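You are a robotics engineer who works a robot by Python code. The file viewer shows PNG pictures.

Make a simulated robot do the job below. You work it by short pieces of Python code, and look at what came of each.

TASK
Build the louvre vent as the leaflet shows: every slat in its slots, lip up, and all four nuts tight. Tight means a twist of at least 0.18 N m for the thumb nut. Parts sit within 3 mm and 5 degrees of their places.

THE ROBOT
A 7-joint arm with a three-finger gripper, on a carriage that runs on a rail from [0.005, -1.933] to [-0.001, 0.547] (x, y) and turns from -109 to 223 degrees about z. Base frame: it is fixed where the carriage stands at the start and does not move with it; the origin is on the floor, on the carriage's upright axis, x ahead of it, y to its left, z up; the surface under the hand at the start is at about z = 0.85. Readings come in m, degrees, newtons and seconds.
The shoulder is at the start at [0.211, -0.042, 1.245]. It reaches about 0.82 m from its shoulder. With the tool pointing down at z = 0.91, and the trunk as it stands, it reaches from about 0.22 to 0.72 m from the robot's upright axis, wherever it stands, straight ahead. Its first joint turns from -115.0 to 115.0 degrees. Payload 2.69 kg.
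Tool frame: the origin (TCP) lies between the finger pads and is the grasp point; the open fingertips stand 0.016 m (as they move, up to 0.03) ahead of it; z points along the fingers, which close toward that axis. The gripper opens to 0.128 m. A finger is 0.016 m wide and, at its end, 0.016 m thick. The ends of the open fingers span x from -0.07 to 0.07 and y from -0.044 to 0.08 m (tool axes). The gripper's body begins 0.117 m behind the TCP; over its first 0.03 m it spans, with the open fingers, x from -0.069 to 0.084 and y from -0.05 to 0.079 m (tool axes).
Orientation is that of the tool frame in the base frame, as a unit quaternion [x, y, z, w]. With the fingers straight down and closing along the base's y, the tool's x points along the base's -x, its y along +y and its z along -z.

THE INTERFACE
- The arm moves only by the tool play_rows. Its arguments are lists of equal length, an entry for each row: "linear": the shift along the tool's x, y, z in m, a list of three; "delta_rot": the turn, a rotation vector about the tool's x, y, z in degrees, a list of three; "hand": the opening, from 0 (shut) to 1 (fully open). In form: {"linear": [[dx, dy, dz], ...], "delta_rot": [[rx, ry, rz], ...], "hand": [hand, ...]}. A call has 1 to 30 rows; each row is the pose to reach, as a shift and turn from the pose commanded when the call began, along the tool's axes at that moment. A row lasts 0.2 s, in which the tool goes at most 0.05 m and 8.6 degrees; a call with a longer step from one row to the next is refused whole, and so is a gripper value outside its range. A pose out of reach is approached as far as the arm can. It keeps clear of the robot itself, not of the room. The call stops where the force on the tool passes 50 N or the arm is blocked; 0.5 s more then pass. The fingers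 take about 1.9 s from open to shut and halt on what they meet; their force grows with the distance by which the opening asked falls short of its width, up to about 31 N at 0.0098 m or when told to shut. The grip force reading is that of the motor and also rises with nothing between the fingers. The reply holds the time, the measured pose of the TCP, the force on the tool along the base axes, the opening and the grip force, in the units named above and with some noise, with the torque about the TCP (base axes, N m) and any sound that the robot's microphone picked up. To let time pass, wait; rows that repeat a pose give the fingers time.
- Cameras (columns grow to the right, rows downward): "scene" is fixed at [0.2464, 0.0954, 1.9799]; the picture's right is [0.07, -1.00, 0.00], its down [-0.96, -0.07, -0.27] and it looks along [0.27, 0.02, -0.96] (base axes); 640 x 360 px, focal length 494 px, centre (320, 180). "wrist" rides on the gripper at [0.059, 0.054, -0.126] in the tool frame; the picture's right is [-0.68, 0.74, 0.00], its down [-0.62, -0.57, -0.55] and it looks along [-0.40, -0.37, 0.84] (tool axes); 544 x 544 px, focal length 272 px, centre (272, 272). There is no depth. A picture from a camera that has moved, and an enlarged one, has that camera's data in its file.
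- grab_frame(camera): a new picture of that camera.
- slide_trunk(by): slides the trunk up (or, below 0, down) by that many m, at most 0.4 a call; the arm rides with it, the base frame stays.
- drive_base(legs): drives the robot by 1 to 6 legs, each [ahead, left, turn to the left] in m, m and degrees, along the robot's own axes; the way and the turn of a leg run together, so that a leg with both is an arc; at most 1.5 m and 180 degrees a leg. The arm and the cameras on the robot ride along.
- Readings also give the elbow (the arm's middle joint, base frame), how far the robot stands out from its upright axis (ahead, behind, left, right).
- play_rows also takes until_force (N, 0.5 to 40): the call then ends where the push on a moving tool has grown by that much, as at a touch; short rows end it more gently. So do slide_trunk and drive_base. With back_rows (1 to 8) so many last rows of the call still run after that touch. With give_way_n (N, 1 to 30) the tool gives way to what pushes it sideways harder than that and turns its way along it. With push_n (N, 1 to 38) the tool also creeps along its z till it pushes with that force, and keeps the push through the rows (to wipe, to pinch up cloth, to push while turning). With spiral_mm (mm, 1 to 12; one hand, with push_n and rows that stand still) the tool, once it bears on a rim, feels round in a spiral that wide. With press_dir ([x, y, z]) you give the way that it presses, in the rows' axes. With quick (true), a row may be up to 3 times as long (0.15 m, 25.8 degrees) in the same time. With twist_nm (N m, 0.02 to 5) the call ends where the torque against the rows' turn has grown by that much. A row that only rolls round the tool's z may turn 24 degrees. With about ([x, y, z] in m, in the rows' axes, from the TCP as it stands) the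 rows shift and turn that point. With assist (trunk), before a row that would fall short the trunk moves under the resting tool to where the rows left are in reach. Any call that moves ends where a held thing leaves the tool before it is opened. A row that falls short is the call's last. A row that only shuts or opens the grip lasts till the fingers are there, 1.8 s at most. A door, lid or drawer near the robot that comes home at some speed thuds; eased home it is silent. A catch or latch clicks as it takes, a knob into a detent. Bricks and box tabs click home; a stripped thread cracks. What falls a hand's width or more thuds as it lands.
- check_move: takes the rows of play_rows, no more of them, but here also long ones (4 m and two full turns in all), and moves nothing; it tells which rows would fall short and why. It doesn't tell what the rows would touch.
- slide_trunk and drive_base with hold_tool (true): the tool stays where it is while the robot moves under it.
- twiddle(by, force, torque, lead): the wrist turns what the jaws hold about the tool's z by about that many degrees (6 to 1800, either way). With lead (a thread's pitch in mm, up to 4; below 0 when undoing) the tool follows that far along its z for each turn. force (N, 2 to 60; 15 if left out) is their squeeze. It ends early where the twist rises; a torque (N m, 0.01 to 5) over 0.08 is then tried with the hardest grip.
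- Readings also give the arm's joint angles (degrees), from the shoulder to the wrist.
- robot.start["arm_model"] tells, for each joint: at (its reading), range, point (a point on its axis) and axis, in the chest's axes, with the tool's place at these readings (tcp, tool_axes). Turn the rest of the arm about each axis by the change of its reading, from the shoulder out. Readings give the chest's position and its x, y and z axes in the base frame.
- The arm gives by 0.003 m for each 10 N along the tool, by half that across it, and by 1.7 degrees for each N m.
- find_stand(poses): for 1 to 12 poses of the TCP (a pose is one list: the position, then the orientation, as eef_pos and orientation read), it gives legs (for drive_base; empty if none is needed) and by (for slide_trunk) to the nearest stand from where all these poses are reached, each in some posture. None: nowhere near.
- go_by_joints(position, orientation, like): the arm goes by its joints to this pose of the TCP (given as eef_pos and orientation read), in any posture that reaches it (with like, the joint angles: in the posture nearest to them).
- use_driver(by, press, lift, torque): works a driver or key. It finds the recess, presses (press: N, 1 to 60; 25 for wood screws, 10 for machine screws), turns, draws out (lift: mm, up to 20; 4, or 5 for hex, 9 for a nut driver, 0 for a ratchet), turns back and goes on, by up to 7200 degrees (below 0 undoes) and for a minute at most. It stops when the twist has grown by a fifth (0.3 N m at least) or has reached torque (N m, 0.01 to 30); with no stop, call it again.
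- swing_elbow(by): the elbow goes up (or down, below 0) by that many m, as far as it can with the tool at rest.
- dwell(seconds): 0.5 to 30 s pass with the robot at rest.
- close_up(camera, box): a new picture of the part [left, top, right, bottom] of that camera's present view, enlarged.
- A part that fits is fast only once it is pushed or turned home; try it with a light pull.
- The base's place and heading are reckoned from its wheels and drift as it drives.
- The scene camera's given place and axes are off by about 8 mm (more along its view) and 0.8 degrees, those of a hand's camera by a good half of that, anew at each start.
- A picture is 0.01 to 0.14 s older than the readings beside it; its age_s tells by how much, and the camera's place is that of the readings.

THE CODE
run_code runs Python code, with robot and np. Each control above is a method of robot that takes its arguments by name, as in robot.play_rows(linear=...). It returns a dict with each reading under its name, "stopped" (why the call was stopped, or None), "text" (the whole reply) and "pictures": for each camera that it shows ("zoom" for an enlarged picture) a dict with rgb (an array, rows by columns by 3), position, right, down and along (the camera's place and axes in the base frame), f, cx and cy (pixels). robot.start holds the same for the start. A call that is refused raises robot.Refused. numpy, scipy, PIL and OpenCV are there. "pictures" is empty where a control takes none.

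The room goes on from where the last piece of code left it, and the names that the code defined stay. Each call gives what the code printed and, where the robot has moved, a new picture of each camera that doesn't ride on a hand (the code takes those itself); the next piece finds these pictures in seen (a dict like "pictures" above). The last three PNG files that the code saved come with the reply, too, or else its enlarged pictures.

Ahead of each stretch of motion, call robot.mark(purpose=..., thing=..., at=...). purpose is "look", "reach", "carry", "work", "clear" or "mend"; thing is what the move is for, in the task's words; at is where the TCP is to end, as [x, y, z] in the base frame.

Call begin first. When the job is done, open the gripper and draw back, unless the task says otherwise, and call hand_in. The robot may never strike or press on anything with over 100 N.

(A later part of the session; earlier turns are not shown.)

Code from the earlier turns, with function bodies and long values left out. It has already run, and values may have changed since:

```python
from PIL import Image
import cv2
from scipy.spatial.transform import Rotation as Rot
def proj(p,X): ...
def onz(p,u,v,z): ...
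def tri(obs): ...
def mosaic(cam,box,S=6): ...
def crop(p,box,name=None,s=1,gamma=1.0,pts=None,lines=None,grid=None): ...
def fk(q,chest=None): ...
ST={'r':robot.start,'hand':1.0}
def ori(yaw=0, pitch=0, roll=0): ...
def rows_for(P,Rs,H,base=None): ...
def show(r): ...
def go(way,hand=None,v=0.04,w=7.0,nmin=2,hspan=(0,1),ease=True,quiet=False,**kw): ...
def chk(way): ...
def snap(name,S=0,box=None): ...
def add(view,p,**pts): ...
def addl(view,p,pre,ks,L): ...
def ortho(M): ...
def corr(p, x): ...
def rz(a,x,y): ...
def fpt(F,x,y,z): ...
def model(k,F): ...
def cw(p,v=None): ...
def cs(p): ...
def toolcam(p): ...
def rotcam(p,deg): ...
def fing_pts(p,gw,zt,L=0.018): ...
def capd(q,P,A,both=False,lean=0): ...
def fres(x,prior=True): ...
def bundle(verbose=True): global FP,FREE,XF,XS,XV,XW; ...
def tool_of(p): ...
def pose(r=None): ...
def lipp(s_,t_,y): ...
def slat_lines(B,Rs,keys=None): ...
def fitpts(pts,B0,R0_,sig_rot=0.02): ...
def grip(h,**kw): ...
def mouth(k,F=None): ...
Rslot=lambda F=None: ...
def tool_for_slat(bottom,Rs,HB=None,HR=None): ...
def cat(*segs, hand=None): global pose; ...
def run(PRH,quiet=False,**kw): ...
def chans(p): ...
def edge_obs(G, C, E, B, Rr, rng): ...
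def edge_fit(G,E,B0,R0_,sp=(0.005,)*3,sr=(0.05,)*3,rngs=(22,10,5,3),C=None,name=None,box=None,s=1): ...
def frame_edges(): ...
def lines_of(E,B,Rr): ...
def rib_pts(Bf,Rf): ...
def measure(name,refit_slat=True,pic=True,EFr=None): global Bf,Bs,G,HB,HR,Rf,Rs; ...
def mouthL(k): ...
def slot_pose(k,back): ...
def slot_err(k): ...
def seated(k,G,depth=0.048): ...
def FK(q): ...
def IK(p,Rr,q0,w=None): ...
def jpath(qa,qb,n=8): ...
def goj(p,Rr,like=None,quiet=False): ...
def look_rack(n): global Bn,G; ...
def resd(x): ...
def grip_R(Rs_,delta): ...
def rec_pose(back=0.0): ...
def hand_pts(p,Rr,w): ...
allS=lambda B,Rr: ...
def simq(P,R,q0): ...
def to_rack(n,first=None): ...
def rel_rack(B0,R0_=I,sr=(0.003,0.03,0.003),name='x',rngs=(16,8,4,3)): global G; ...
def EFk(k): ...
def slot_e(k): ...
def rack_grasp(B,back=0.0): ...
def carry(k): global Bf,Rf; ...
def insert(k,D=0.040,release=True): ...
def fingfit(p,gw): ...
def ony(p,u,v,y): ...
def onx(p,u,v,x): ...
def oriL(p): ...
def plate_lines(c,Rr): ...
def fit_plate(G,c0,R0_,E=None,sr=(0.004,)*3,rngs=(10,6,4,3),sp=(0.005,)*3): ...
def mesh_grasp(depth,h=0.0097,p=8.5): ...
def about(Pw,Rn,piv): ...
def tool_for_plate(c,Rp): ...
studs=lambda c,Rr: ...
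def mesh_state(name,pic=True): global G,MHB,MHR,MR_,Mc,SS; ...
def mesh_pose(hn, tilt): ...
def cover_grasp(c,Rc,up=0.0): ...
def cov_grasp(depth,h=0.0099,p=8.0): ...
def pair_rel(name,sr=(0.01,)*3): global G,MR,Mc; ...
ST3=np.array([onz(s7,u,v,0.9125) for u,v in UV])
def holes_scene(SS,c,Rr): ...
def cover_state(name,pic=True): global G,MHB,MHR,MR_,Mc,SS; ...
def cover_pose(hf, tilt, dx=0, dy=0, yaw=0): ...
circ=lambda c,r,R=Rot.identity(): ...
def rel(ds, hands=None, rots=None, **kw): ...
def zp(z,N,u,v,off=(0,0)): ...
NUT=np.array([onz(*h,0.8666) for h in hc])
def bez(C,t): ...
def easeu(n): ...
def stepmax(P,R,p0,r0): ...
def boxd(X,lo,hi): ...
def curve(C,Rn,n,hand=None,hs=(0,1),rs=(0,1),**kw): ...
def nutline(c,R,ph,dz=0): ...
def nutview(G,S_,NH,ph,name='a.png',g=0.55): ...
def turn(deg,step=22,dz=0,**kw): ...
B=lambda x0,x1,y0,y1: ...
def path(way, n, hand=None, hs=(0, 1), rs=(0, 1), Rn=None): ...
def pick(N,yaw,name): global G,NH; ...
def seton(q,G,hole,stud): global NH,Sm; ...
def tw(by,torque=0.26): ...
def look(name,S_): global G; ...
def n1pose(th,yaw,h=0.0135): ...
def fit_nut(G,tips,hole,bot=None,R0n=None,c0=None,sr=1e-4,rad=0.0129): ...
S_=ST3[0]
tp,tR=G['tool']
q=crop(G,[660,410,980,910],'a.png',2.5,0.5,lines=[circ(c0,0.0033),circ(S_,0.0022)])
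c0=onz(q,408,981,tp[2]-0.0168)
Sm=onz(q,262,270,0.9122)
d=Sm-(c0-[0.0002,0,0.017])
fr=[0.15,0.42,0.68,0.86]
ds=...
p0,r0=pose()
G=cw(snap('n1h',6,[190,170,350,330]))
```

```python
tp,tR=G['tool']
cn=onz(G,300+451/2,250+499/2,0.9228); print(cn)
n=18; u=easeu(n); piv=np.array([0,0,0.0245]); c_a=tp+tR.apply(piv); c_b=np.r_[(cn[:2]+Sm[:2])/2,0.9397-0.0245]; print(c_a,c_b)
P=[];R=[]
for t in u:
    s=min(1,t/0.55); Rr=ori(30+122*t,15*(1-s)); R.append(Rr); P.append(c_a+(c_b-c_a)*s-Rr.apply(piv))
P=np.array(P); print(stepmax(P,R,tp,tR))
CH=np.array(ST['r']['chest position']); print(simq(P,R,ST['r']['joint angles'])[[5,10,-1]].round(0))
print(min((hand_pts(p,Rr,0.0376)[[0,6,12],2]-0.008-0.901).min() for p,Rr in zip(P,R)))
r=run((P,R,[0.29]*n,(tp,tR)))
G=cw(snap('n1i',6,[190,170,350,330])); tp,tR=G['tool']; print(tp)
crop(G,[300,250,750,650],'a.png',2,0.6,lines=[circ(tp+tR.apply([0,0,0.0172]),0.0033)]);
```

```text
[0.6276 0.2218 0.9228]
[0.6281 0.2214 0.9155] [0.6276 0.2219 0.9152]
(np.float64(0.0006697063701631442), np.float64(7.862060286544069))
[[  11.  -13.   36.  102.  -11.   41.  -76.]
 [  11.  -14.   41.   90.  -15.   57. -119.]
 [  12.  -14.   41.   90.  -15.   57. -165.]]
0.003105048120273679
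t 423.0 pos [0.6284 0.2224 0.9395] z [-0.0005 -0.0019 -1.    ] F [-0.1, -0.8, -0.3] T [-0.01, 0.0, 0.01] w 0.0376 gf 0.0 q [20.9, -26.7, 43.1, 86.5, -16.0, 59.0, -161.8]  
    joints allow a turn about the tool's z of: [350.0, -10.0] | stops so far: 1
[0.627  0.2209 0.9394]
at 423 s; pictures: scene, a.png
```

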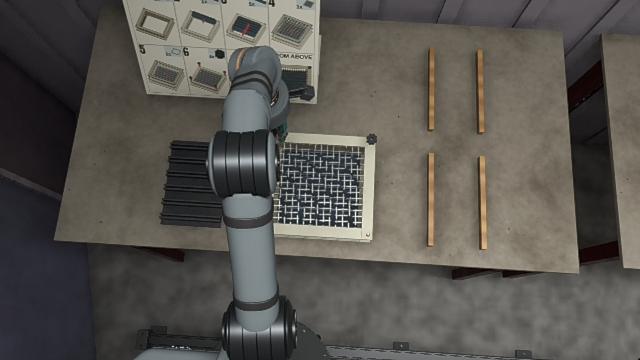

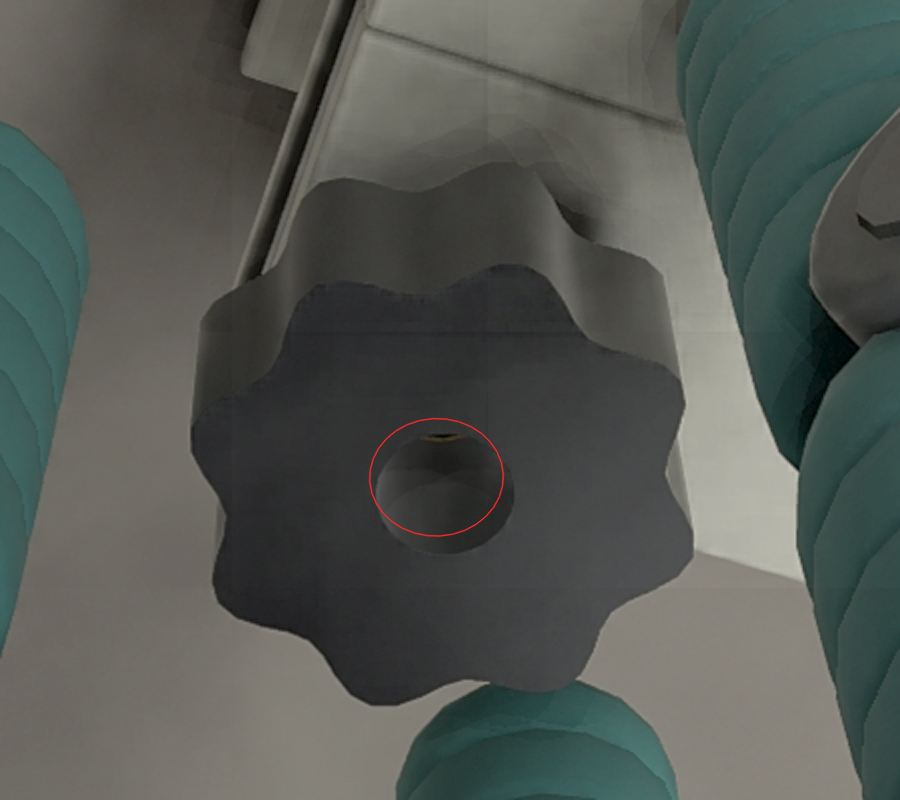

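```python
cn=onz(G,300+446/2,250+493/2,0.9230); d=(cn-tp)*[0.7,0.7,0]; print(d)
r=rel([d,d,d,d],hands=[0.25,0.0,0.0,0.0])
if r['grasp_force']<20: r=grip(0.0)
r=turn(318,push_n=3,twist_nm=0.15); print(pose()[0])
```

```text
[-0.0004  0.0001 -0.    ]
t 424.5 pos [0.6278 0.2226 0.9394] z [-0.0019  0.0005 -1.    ] F [-1.1, 1.3, 0.3] T [0.02, 0.04, 0.06] w 0.0245 gf 31.0 q [20.9, -26.8, 43.1, 86.5, -16.0, 59.0, -161.9]  
    mean force: [-1.85, 1.04, -0.12] | joints allow a turn about the tool's z of: [350.0, -10.0] | stops so far: 1
t 428.2 pos [0.6273 0.2208 0.9385] z [ 0.0022 -0.0018 -1.    ] F [1.5, -0.5, 2.6] T [0.0, 0.01, 0.0] w 0.0245 gf 31.0 q [-15.6, 23.2, 42.5, 87.9, -15.4, 57.8, 143.2]  
    joints allow a turn about the tool's z of: [30.0, -330.0] | stops so far: 1
[0.6271 0.2217 0.9394]
at 428 s; pictures: scene
```

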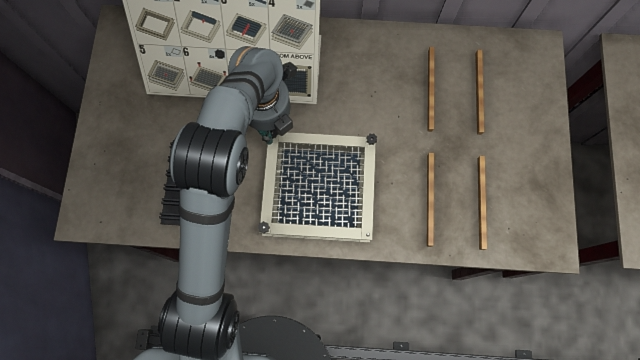

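```python
r=tw(720); look('n1j',S_)
```

```text
time_s: 473.1 | eef_pos: [0.6271, 0.2224, 0.9357] | orientation: [0.993, 0.115, -0.002, -0.006] | ft_force: [0.0, 0.2, 0.1] | mean force: [0.14, -0.05, 0.03] | wrist_torque: [-0.02, 0.0, 0.02] | grip_width: 0.037 | grasp_force: 0.1 | joint angles: [-18.1, 26.9, 43.8, 86.1, -15.1, 59.1, 141.5] | stops so far: 1 | fingers rolled: 720.0 | strokes: 5
wall 129.7368631362915 [0.628  0.2204 0.9367]
at 473 s; pictures: scene, a.png
```

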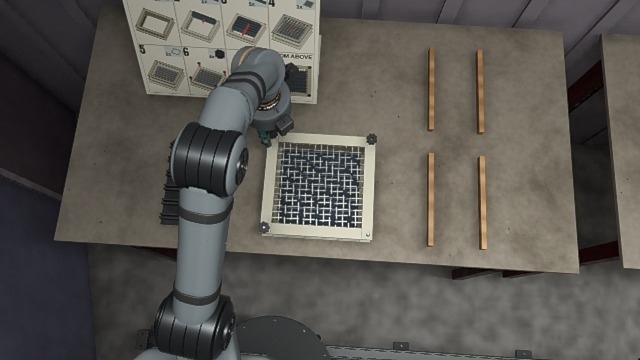

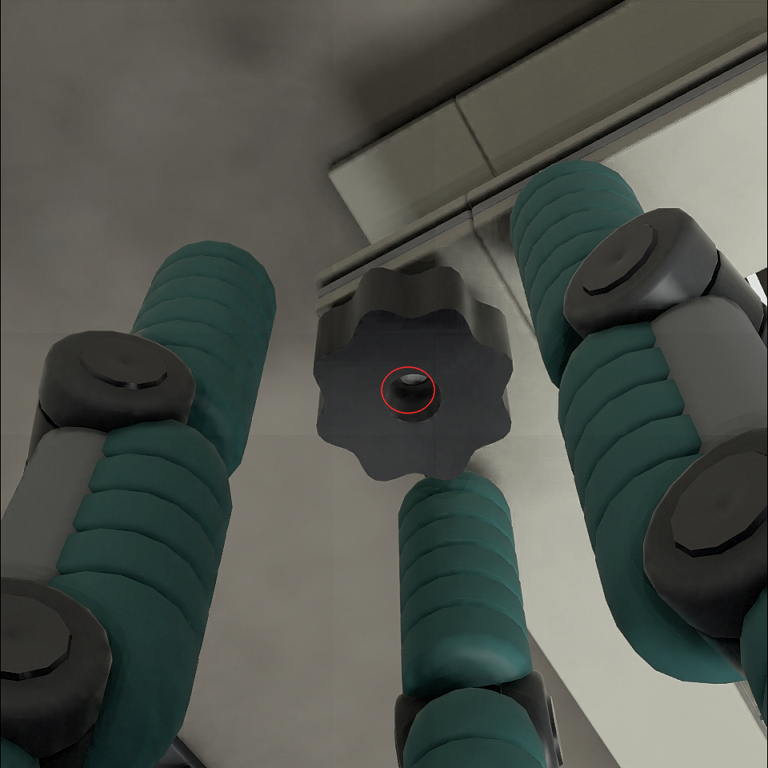

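```python
r=tw(600); look('n1k',S_)
```

```text
time_s: 522.0 | eef_pos: [0.6266, 0.2224, 0.9344] | orientation: [-0.413, 0.911, 0.0, 0.001] | ft_force: [-0.1, 0.1, 0.6] | mean force: [0.07, -0.12, 0.0] | wrist_torque: [0.01, 0.01, 0.02] | grip_width: 0.037 | grasp_force: 0.1 | joint angles: [8.1, -9.4, 41.6, 91.1, -14.7, 55.1, -62.1] | stops so far: 1 | fingers rolled: 423.0 | strokes: 6 | stopped: the twist at the wrist rose to the torque asked for
wall 155.22271847724915 [0.6268 0.2223 0.9332]
at 522 s; pictures: scene, a.png
```

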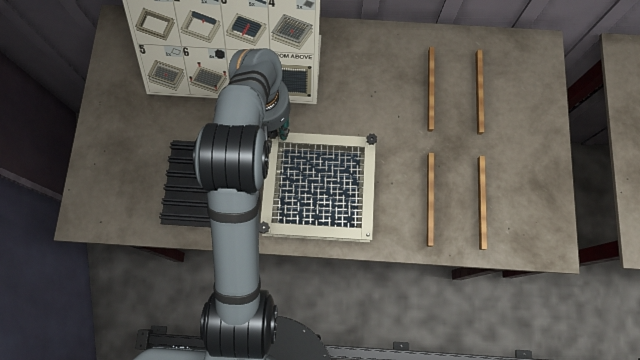

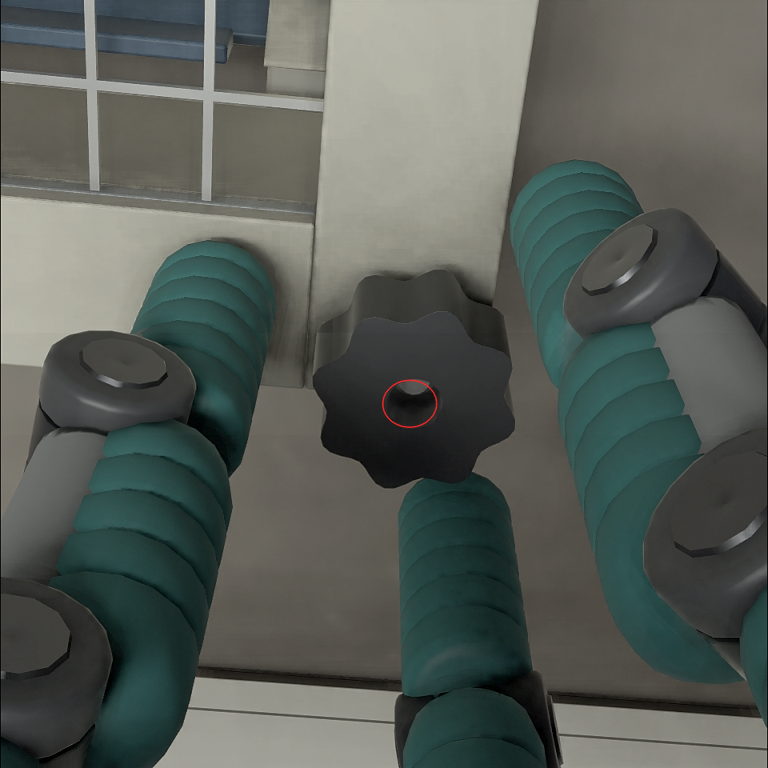

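```python
N=NUT[3]; s0=np.array([0.6274,0.222,0.9342])
pl=path([s0+[0,0,0.029],[0.655,0.255,0.970],np.r_[N[:2],0.945],np.r_[N[:2],0.915]],12,hand=0.28,Rn=ori(90),rs=(0.1,0.9))
print(np.round(pl[0],3))
print('clear of frame',np.round([boxd(hand_pts(p,Rr,0.037),[0.399,-0.017,0.85],[0.641,0.236,0.918]).min() for p,Rr in zip(pl[0],pl[1])],3))
robot.mark(purpose='reach',thing='thumb nut',at=[float(N[0]),float(N[1]),0.884])
r=run(pl)
G=cw(snap('n4a',6,[140,120,400,380])); crop(G,[200,200,1400,1400],'a.png',0.8,0.7,lines=[circ(N,0.013),circ(N,0.0033)]); print(G['tool'][0])
```

```text
steps (np.float64(0.020113898799355587), np.float64(5.222175992464753))
[[0.627 0.222 0.939]
 [0.627 0.222 0.95 ]
 [0.627 0.222 0.962]
 [0.632 0.227 0.966]
 [0.644 0.242 0.969]
 [0.656 0.257 0.97 ]
 [0.668 0.271 0.965]
 [0.679 0.284 0.954]
 [0.683 0.289 0.943]
 [0.683 0.289 0.93 ]
 [0.683 0.289 0.92 ]
 [0.683 0.289 0.915]]
clear of frame [-0.008  0.     0.012  0.016  0.02   0.026  0.034  0.046  0.049  0.047  0.046  0.045]
t 524.9 pos [0.6836 0.2882 0.9157] z [ 0.     -0.0057 -1.    ] F [-0.2, 0.6, 0.3] T [0.0, 0.0, -0.01] w 0.0364 gf 0.1 q [5.3, -13.7, 55.5, 66.4, -19.0, 68.3, -100.5]  
    joints allow a turn about the tool's z of: [290.0, -70.0] | stops so far: 1
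[0.6825 0.2884 0.9155]
at 525 s; pictures: scene, a.png
```

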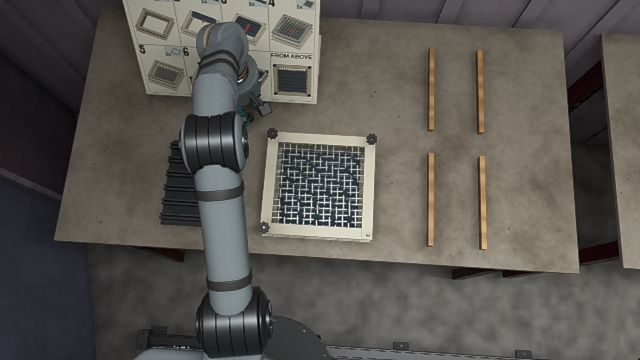

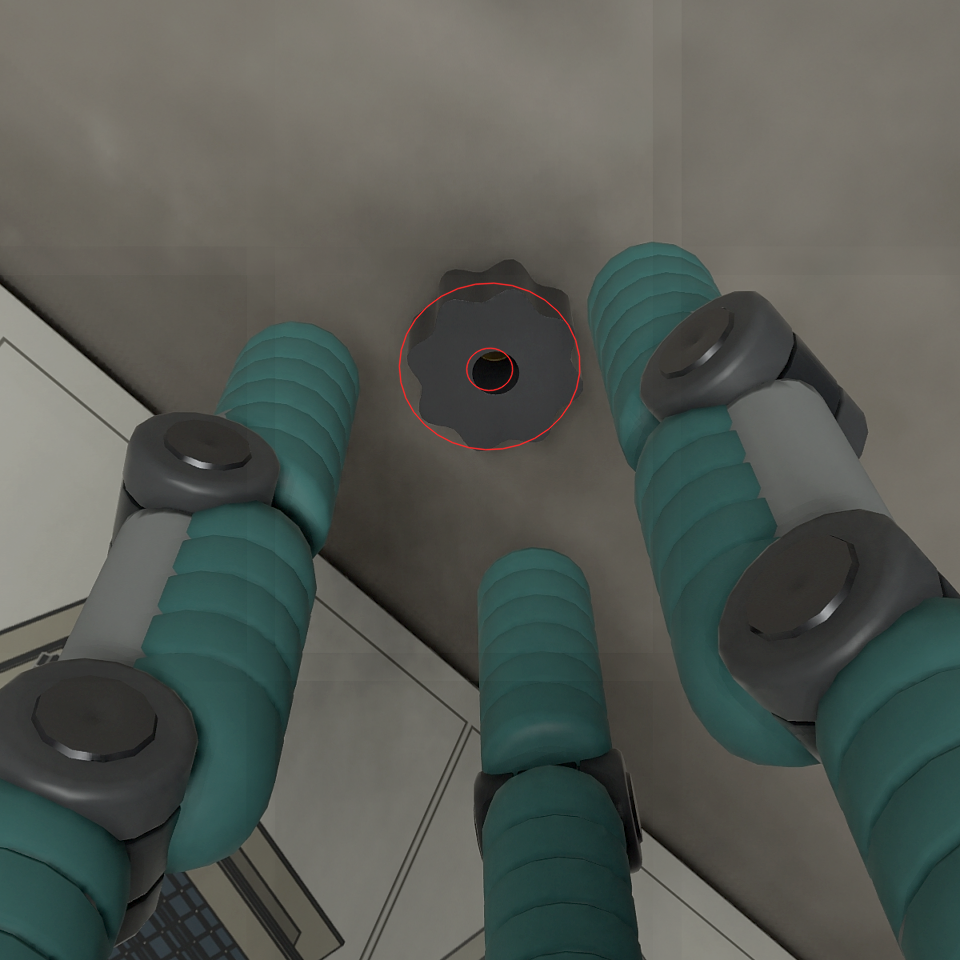

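```python
G3=pick(N+[-0.0003,-0.0005,0],90,'n4b')
S_=ST3[3]; p0=np.r_[N[:2],0.884]; CH=np.array(ST['r']['chest position'])
pl=path([p0+[0,0,0.05],[0.645,0.245,0.985],S_+[0.04,0.043,0.078],S_+[0,0,0.068]],19,Rn=ori(115),rs=(0.1,1.0))
print(simq(pl[0],pl[1],ST['r']['joint angles'])[::3].round(0)); print(np.round(pl[0],3)[::2])
cl=[boxd(np.vstack([hand_pts(p,Rr,0.025),np.r_[p-[0,0,0.026],0.013]]),[0.396,-0.021,0.85],[0.641,0.236,0.918]).min() for p,Rr in zip(pl[0],pl[1])]; print(np.round(cl,3)); assert min(cl)>0.01
robot.mark(purpose='carry',thing='thumb nut',at=[float(S_[0]),float(S_[1]),0.9405])
r=run(pl)
G=cw(snap('n4c',6,[140,120,400,380])); tp,tR=G['tool']; print(tp,G3['tool'][0])
NH=np.array([0,0,0.0173]); q=nutview(G,S_,NH,np.radians(43))
```

```text
t 526.5 pos [0.6839 0.2885 0.8837] z [-0.0028  0.0028 -1.    ] F [1.1, -0.4, 0.4] T [0.01, -0.01, 0.02] w 0.0364 gf 0.0 q [5.7, -13.9, 59.0, 67.1, -16.8, 63.2, -98.8]  
    joints allow a turn about the tool's z of: [290.0, -70.0] | stops so far: 1
t 527.5 pos [0.6839 0.2886 0.8839] z [-0.0028  0.0028 -1.    ] F [-0.6, 0.1, 0.6] T [-0.01, 0.01, -0.01] w 0.0246 gf 30.6 q [5.7, -13.9, 59.0, 67.1, -16.8, 63.1, -98.8]  
    mean force: [-0.04, 0.41, -0.09] | joints allow a turn about the tool's z of: [290.0, -70.0] | stops so far: 1
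steps (np.float64(0.04397683656447728), np.float64(1.6703568206388602))
[[   6.  -14.   58.   68.  -17.   63.  -99.]
 [   6.  -14.   53.   66.  -20.   72. -104.]
 [   8.  -13.   41.   78.  -19.   71. -112.]
 [  13.  -10.   29.  101.  -16.   59. -121.]
 [  22.   -4.   18.  120.  -13.   50. -138.]
 [  30.    0.   13.  127.  -12.   46. -154.]
 [  34.    2.   14.  129.  -11.   43. -162.]]
[[ 0.682  0.287  0.89 ]
 [ 0.683  0.289  0.921]
 [ 0.676  0.281  0.957]
 [ 0.649  0.249  0.984]
 [ 0.61   0.206  0.987]
 [ 0.553  0.145  0.989]
 [ 0.494  0.083  0.99 ]
 [ 0.449  0.035  0.99 ]
 [ 0.42   0.004  0.985]
 [ 0.41  -0.007  0.98 ]]
[0.044 0.045 0.047 0.048 0.04  0.035 0.03  0.029 0.03  0.031 0.032 0.033 0.033 0.033 0.033 0.032 0.028 0.025 0.023]
t 531.8 pos [ 0.4117 -0.005   0.9798] z [ 0.0061 -0.0015 -1.    ] F [0.4, 0.2, -0.9] T [0.03, 0.01, 0.0] w 0.0246 gf 30.6 q [46.7, -19.2, 14.5, 128.1, -11.3, 43.1, -153.9]  
    joints allow a turn about the tool's z of: [350.0, -20.0] | stops so far: 1
[ 0.4118 -0.0068  0.9796] [0.6819 0.2866 0.8839]
at 532 s; pictures: scene, a.png
```

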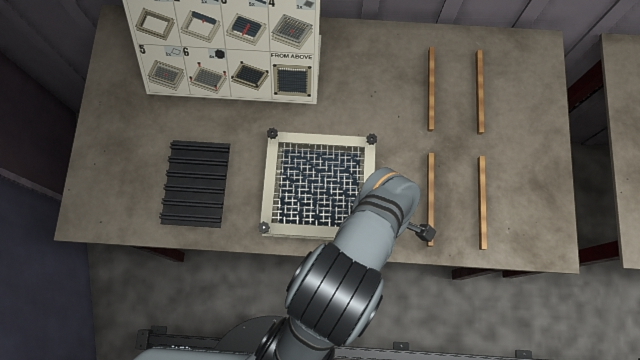

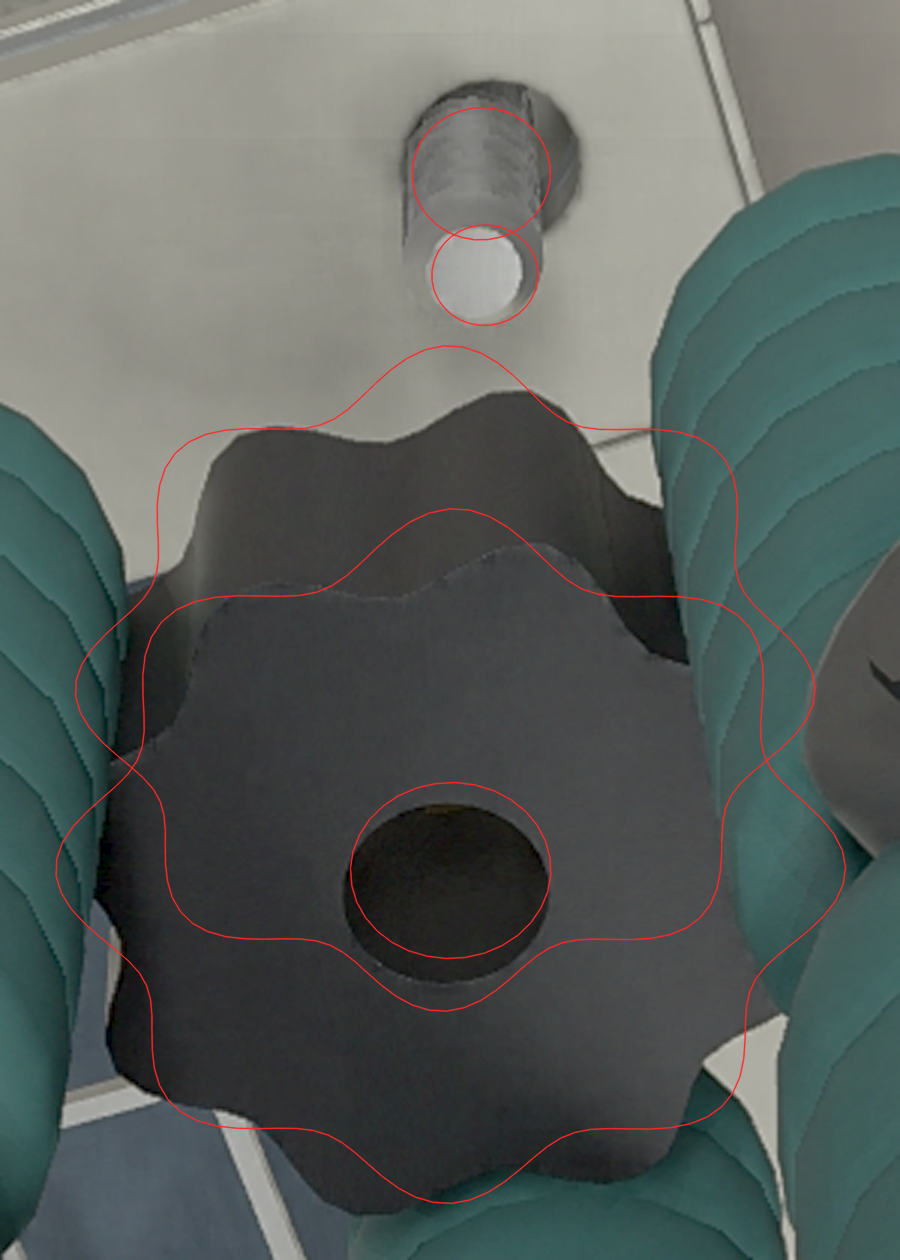

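```python
NH=np.array([0,0,0.0168])
r=seton(q,G,(446,894),(474,274))
z=(pose()[0][2]+r['eef_pos'][2])/2; print(z)
if z<0.9425:
    robot.mark(purpose='work',thing='thumb nut',at=[float(S_[0]),float(S_[1]),0.935])
    r=turn(315,push_n=3,twist_nm=0.15,about=[float(NH[0])*0.7,float(NH[1])*0.7,0.0]); print(pose()[0])
```

```text
NH [-0.0003 -0.0005  0.0168] stud [ 0.4104 -0.007   0.9122] d [-0.0019 -0.0006 -0.0336]
t 535.0 pos [ 0.4103 -0.0061  0.9417] z [ 0.0034 -0.0021 -1.    ] F [0.2, -0.3, 1.1] T [0.01, -0.02, 0.02] w 0.0246 gf 31.1 q [46.8, -19.2, 20.7, 131.5, -8.2, 31.8, -150.9]  
    joints allow a turn about the tool's z of: [350.0, -20.0] | stops so far: 1
[ 0.4092 -0.007   0.9408]
0.941253366504224
t 538.6 pos [ 0.4098 -0.0058  0.9394] z [ 0.0009 -0.0063 -1.    ] F [-1.8, -0.3, -1.1] T [0.0, 0.04, 0.01] w 0.0246 gf 31.0 q [0.2, 50.8, 25.8, 122.5, -9.8, 36.6, 139.7]  
    joints allow a turn about the tool's z of: [40.0, -340.0] | stops so far: 1
[ 0.4083 -0.007   0.9393]
at 539 s; pictures: scene
```

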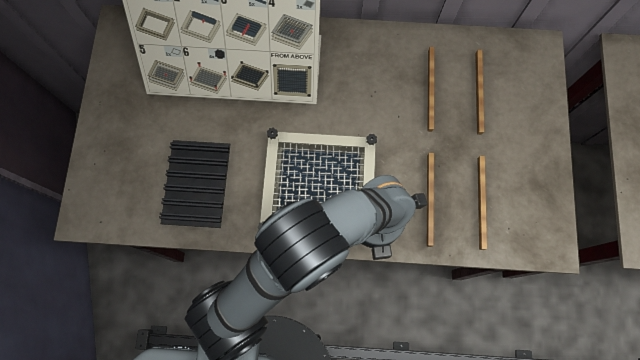

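```python
r=tw(720); look('n4e',S_)
```

```text
time_s: 583.8 | eef_pos: [0.4098, -0.0054, 0.9366] | orientation: [0.984, -0.175, -0.004, 0.006] | ft_force: [0.1, 0.6, 0.7] | mean force: [0.02, 0.13, -0.29] | wrist_torque: [-0.02, 0.01, -0.01] | grip_width: 0.0372 | grasp_force: 0.0 | joint angles: [-6.2, 58.6, 28.1, 118.4, -11.4, 38.8, 138.9] | stops so far: 1 | fingers rolled: 720.0 | strokes: 5
wall 139.4573724269867 [ 0.4103 -0.0073  0.9373]
at 584 s; pictures: scene, a.png
```

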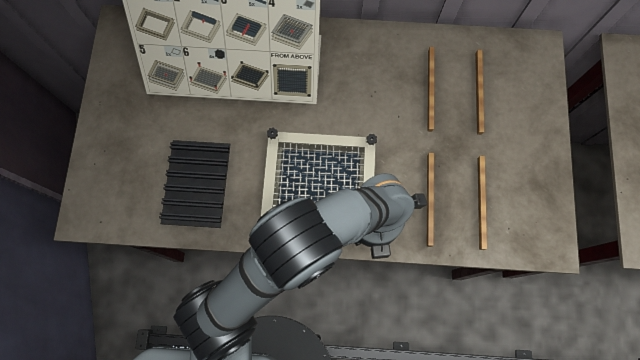

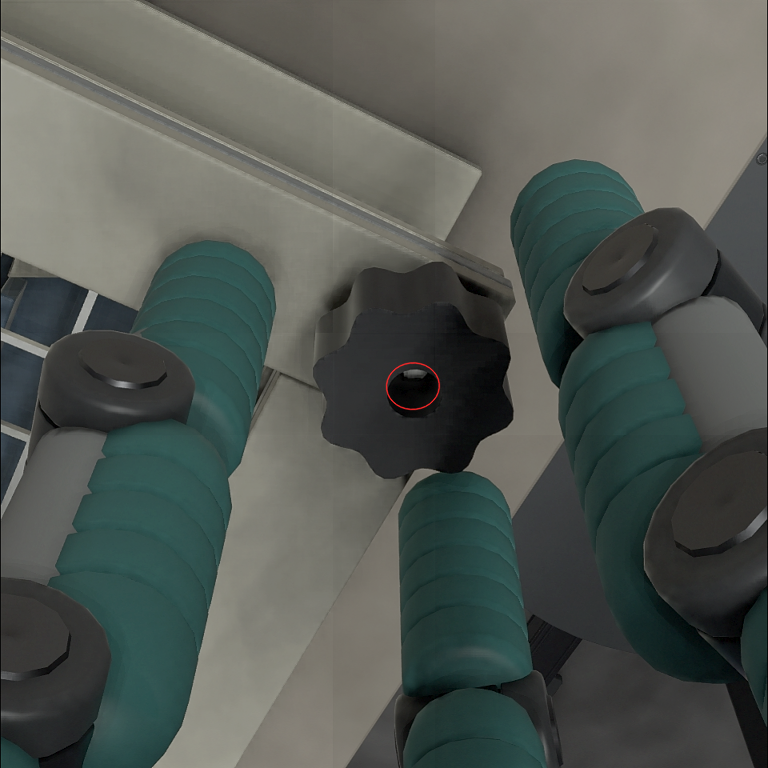

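```python
r=tw(620); look('n4f',S_)
```

```text
time_s: 624.9 | eef_pos: [0.4116, -0.0059, 0.9361] | orientation: [0.485, 0.874, -0.007, -0.002] | ft_force: [-0.4, -0.7, -0.1] | mean force: [0.1, 0.07, -0.03] | wrist_torque: [-0.01, 0.07, -0.01] | grip_width: 0.0372 | grasp_force: 0.2 | joint angles: [9.3, 37.5, 24.0, 127.1, -10.3, 33.4, 4.0] | stops so far: 1 | fingers rolled: 433.0 | strokes: 5 | stopped: the twist at the wrist rose to the torque asked for
wall 136.6673924922943 [ 0.4099 -0.0061  0.9343]
at 625 s; pictures: scene, a.png
```

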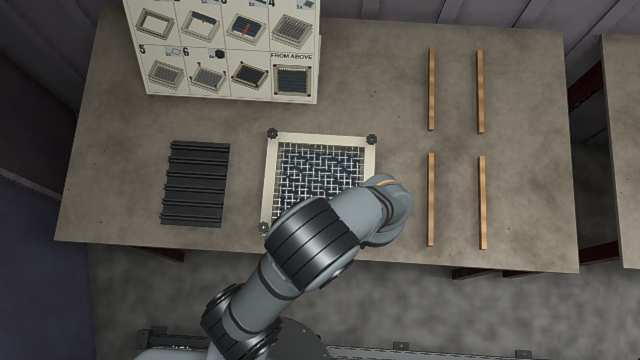

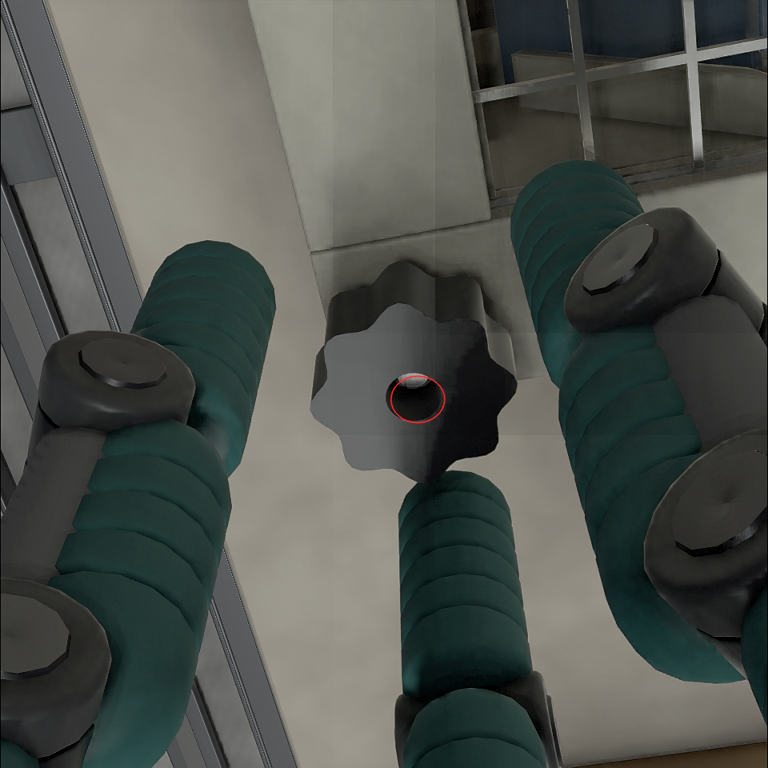

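```python
p0,r0=pose(); CH=np.array(ST['r']['chest position'])
end=np.array([0.45,0.40,1.04]); Rn=Rot.from_euler('z',45,degrees=True)*r0
pl=path([p0+[0,0,0.04],[0.425,0.06,1.02],[0.45,0.25,1.04],end],18,hand=0.8,hs=(0.2,0.9),Rn=Rn,rs=(0.15,1))
print(simq(pl[0],pl[1],ST['r']['joint angles'])[::3].round(0)); print(np.round(pl[0],3)[::2])
t=robot.check_move(**rows_for(pl[0],pl[1],pl[2],pl[3]))['text']; print(t); assert 'every row' in t
robot.mark(purpose='clear',thing='louvre vent',at=[float(v) for v in end])
r=run(pl)
SS=cs(mosaic('scene',[245,115,395,260])); crop(SS,[0,0,900,870],'b.png',1.3,0.8,pts=ST3+[0,0,0.0055])
G=cw(snap('end',4)); crop(G,[0,0,2176,2176],'a.png',0.55,0.8);
```

```text
steps (np.float64(0.03747226592814437), np.float64(3.329633740288575))
[[ 10.  38.  23. 127. -11.  35.   3.]
 [  9.  37.  16. 124. -14.  47.  -2.]
 [  3.  33.   7. 126. -16.  55.  -4.]
 [ -7.  27.   2. 129. -17.  58.   2.]
 [-19.  20.   1. 128. -17.  59.  10.]
 [-28.  14.   4. 124. -17.  60.  15.]]
[[ 0.41  -0.006  0.94 ]
 [ 0.41  -0.006  0.971]
 [ 0.416  0.019  1.003]
 [ 0.427  0.071  1.023]
 [ 0.439  0.136  1.033]
 [ 0.448  0.21   1.039]
 [ 0.45   0.278  1.04 ]
 [ 0.45   0.341  1.04 ]
 [ 0.45   0.391  1.04 ]]
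every row is in reach
t 629.2 pos [0.4521 0.4002 1.0396] z [-0.0026 -0.0218 -0.9998] F [0.1, 1.7, 0.0] T [-0.02, 0.0, 0.02] w 0.1018 gf 0.1 q [-31.9, 13.3, 6.7, 121.3, -18.0, 61.5, 16.2]  
    joints allow a turn about the tool's z of: [170.0, -200.0] | stops so far: 1
at 629 s; pictures: scene, b.png, a.png
```

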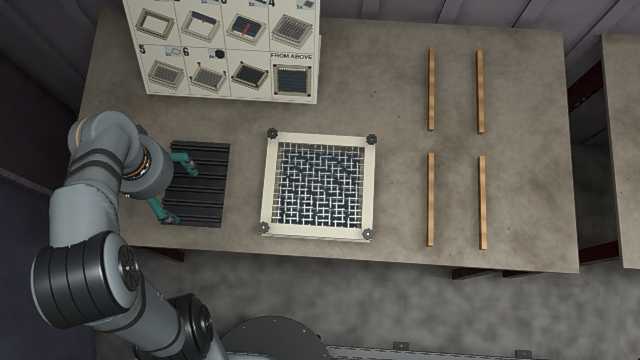

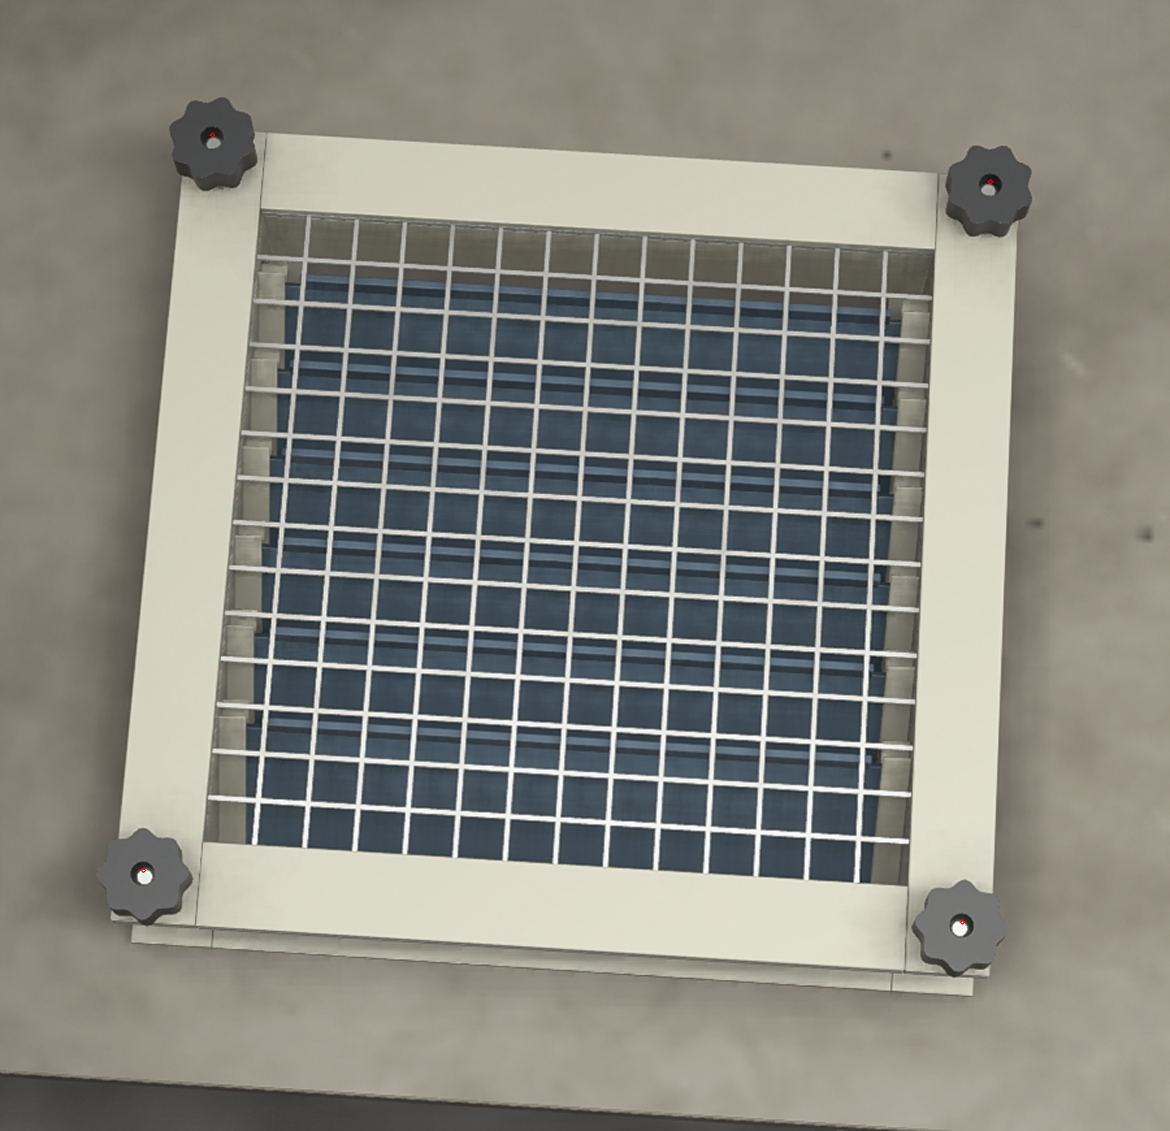

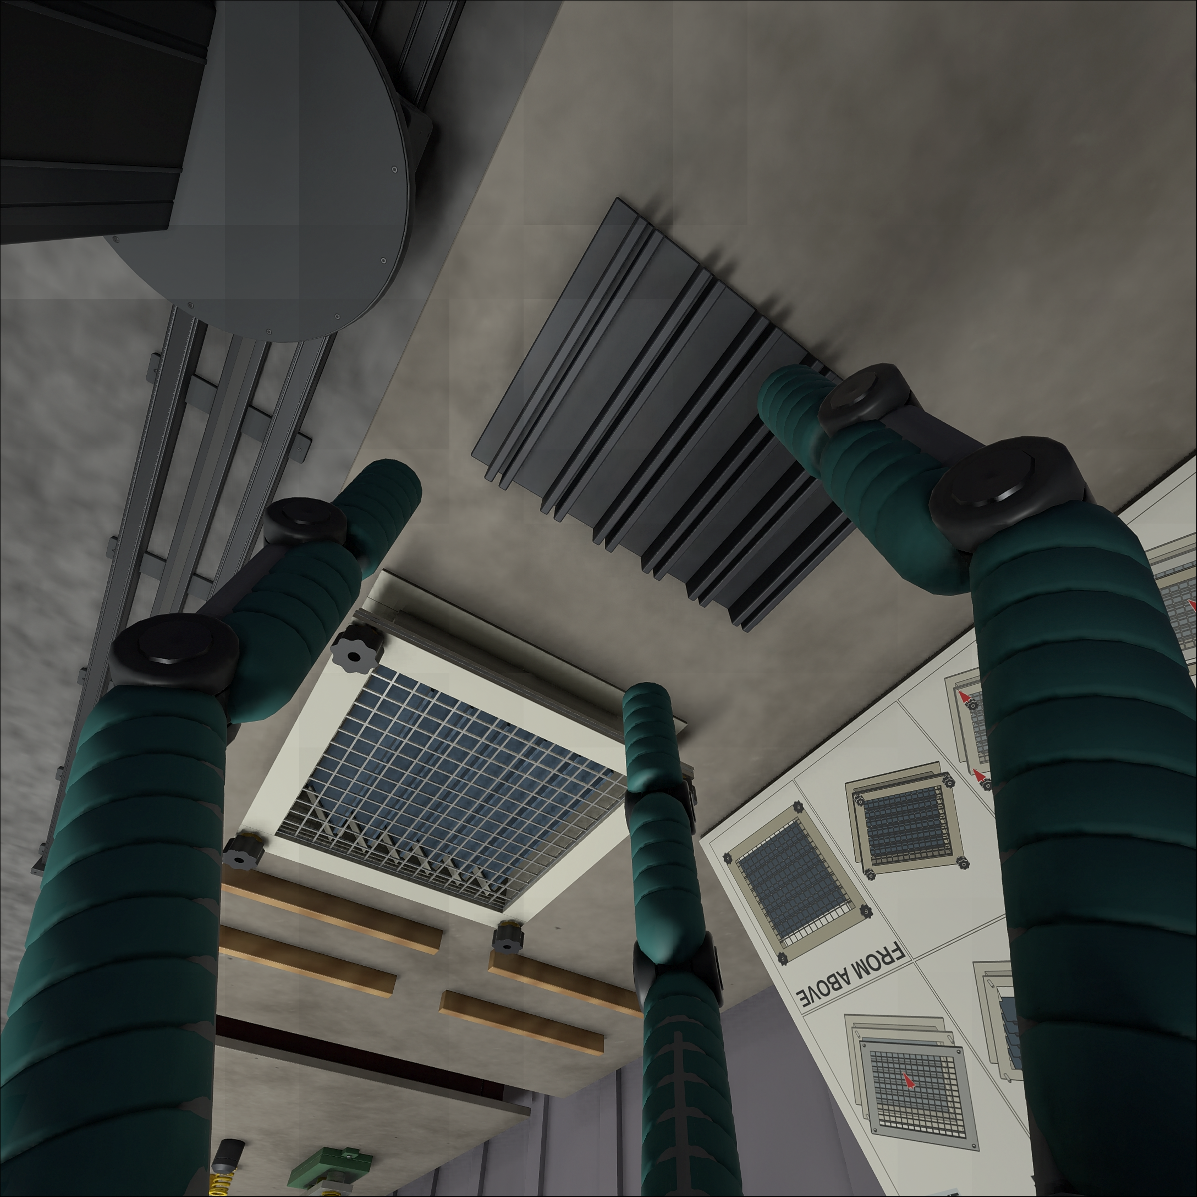

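```python
ims=[]
for S_ in ST3[[1,2,3]]:
    u,v=np.array(proj(G,S_-[0,0,0.005])[0])/4
    z=robot.close_up(camera='wrist',box=[float(u-22),float(v-22),float(u+22),float(v+22)])['pictures']['zoom']
    ims.append(cv2.resize((255*(z['rgb']/255.)**0.55).astype('uint8'),(500,500)))
Image.fromarray(np.hstack(ims)).save('a.png')
```

```text
at 629 s; pictures: a.png
```

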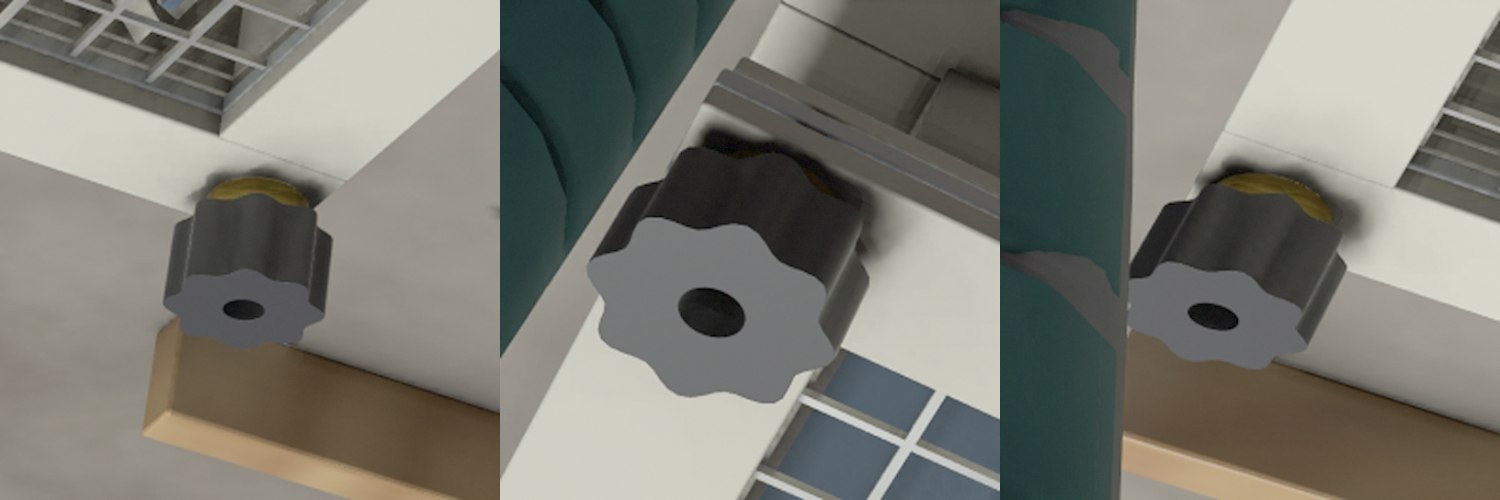

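Request:
hand_in()

```text
Handed in.
```

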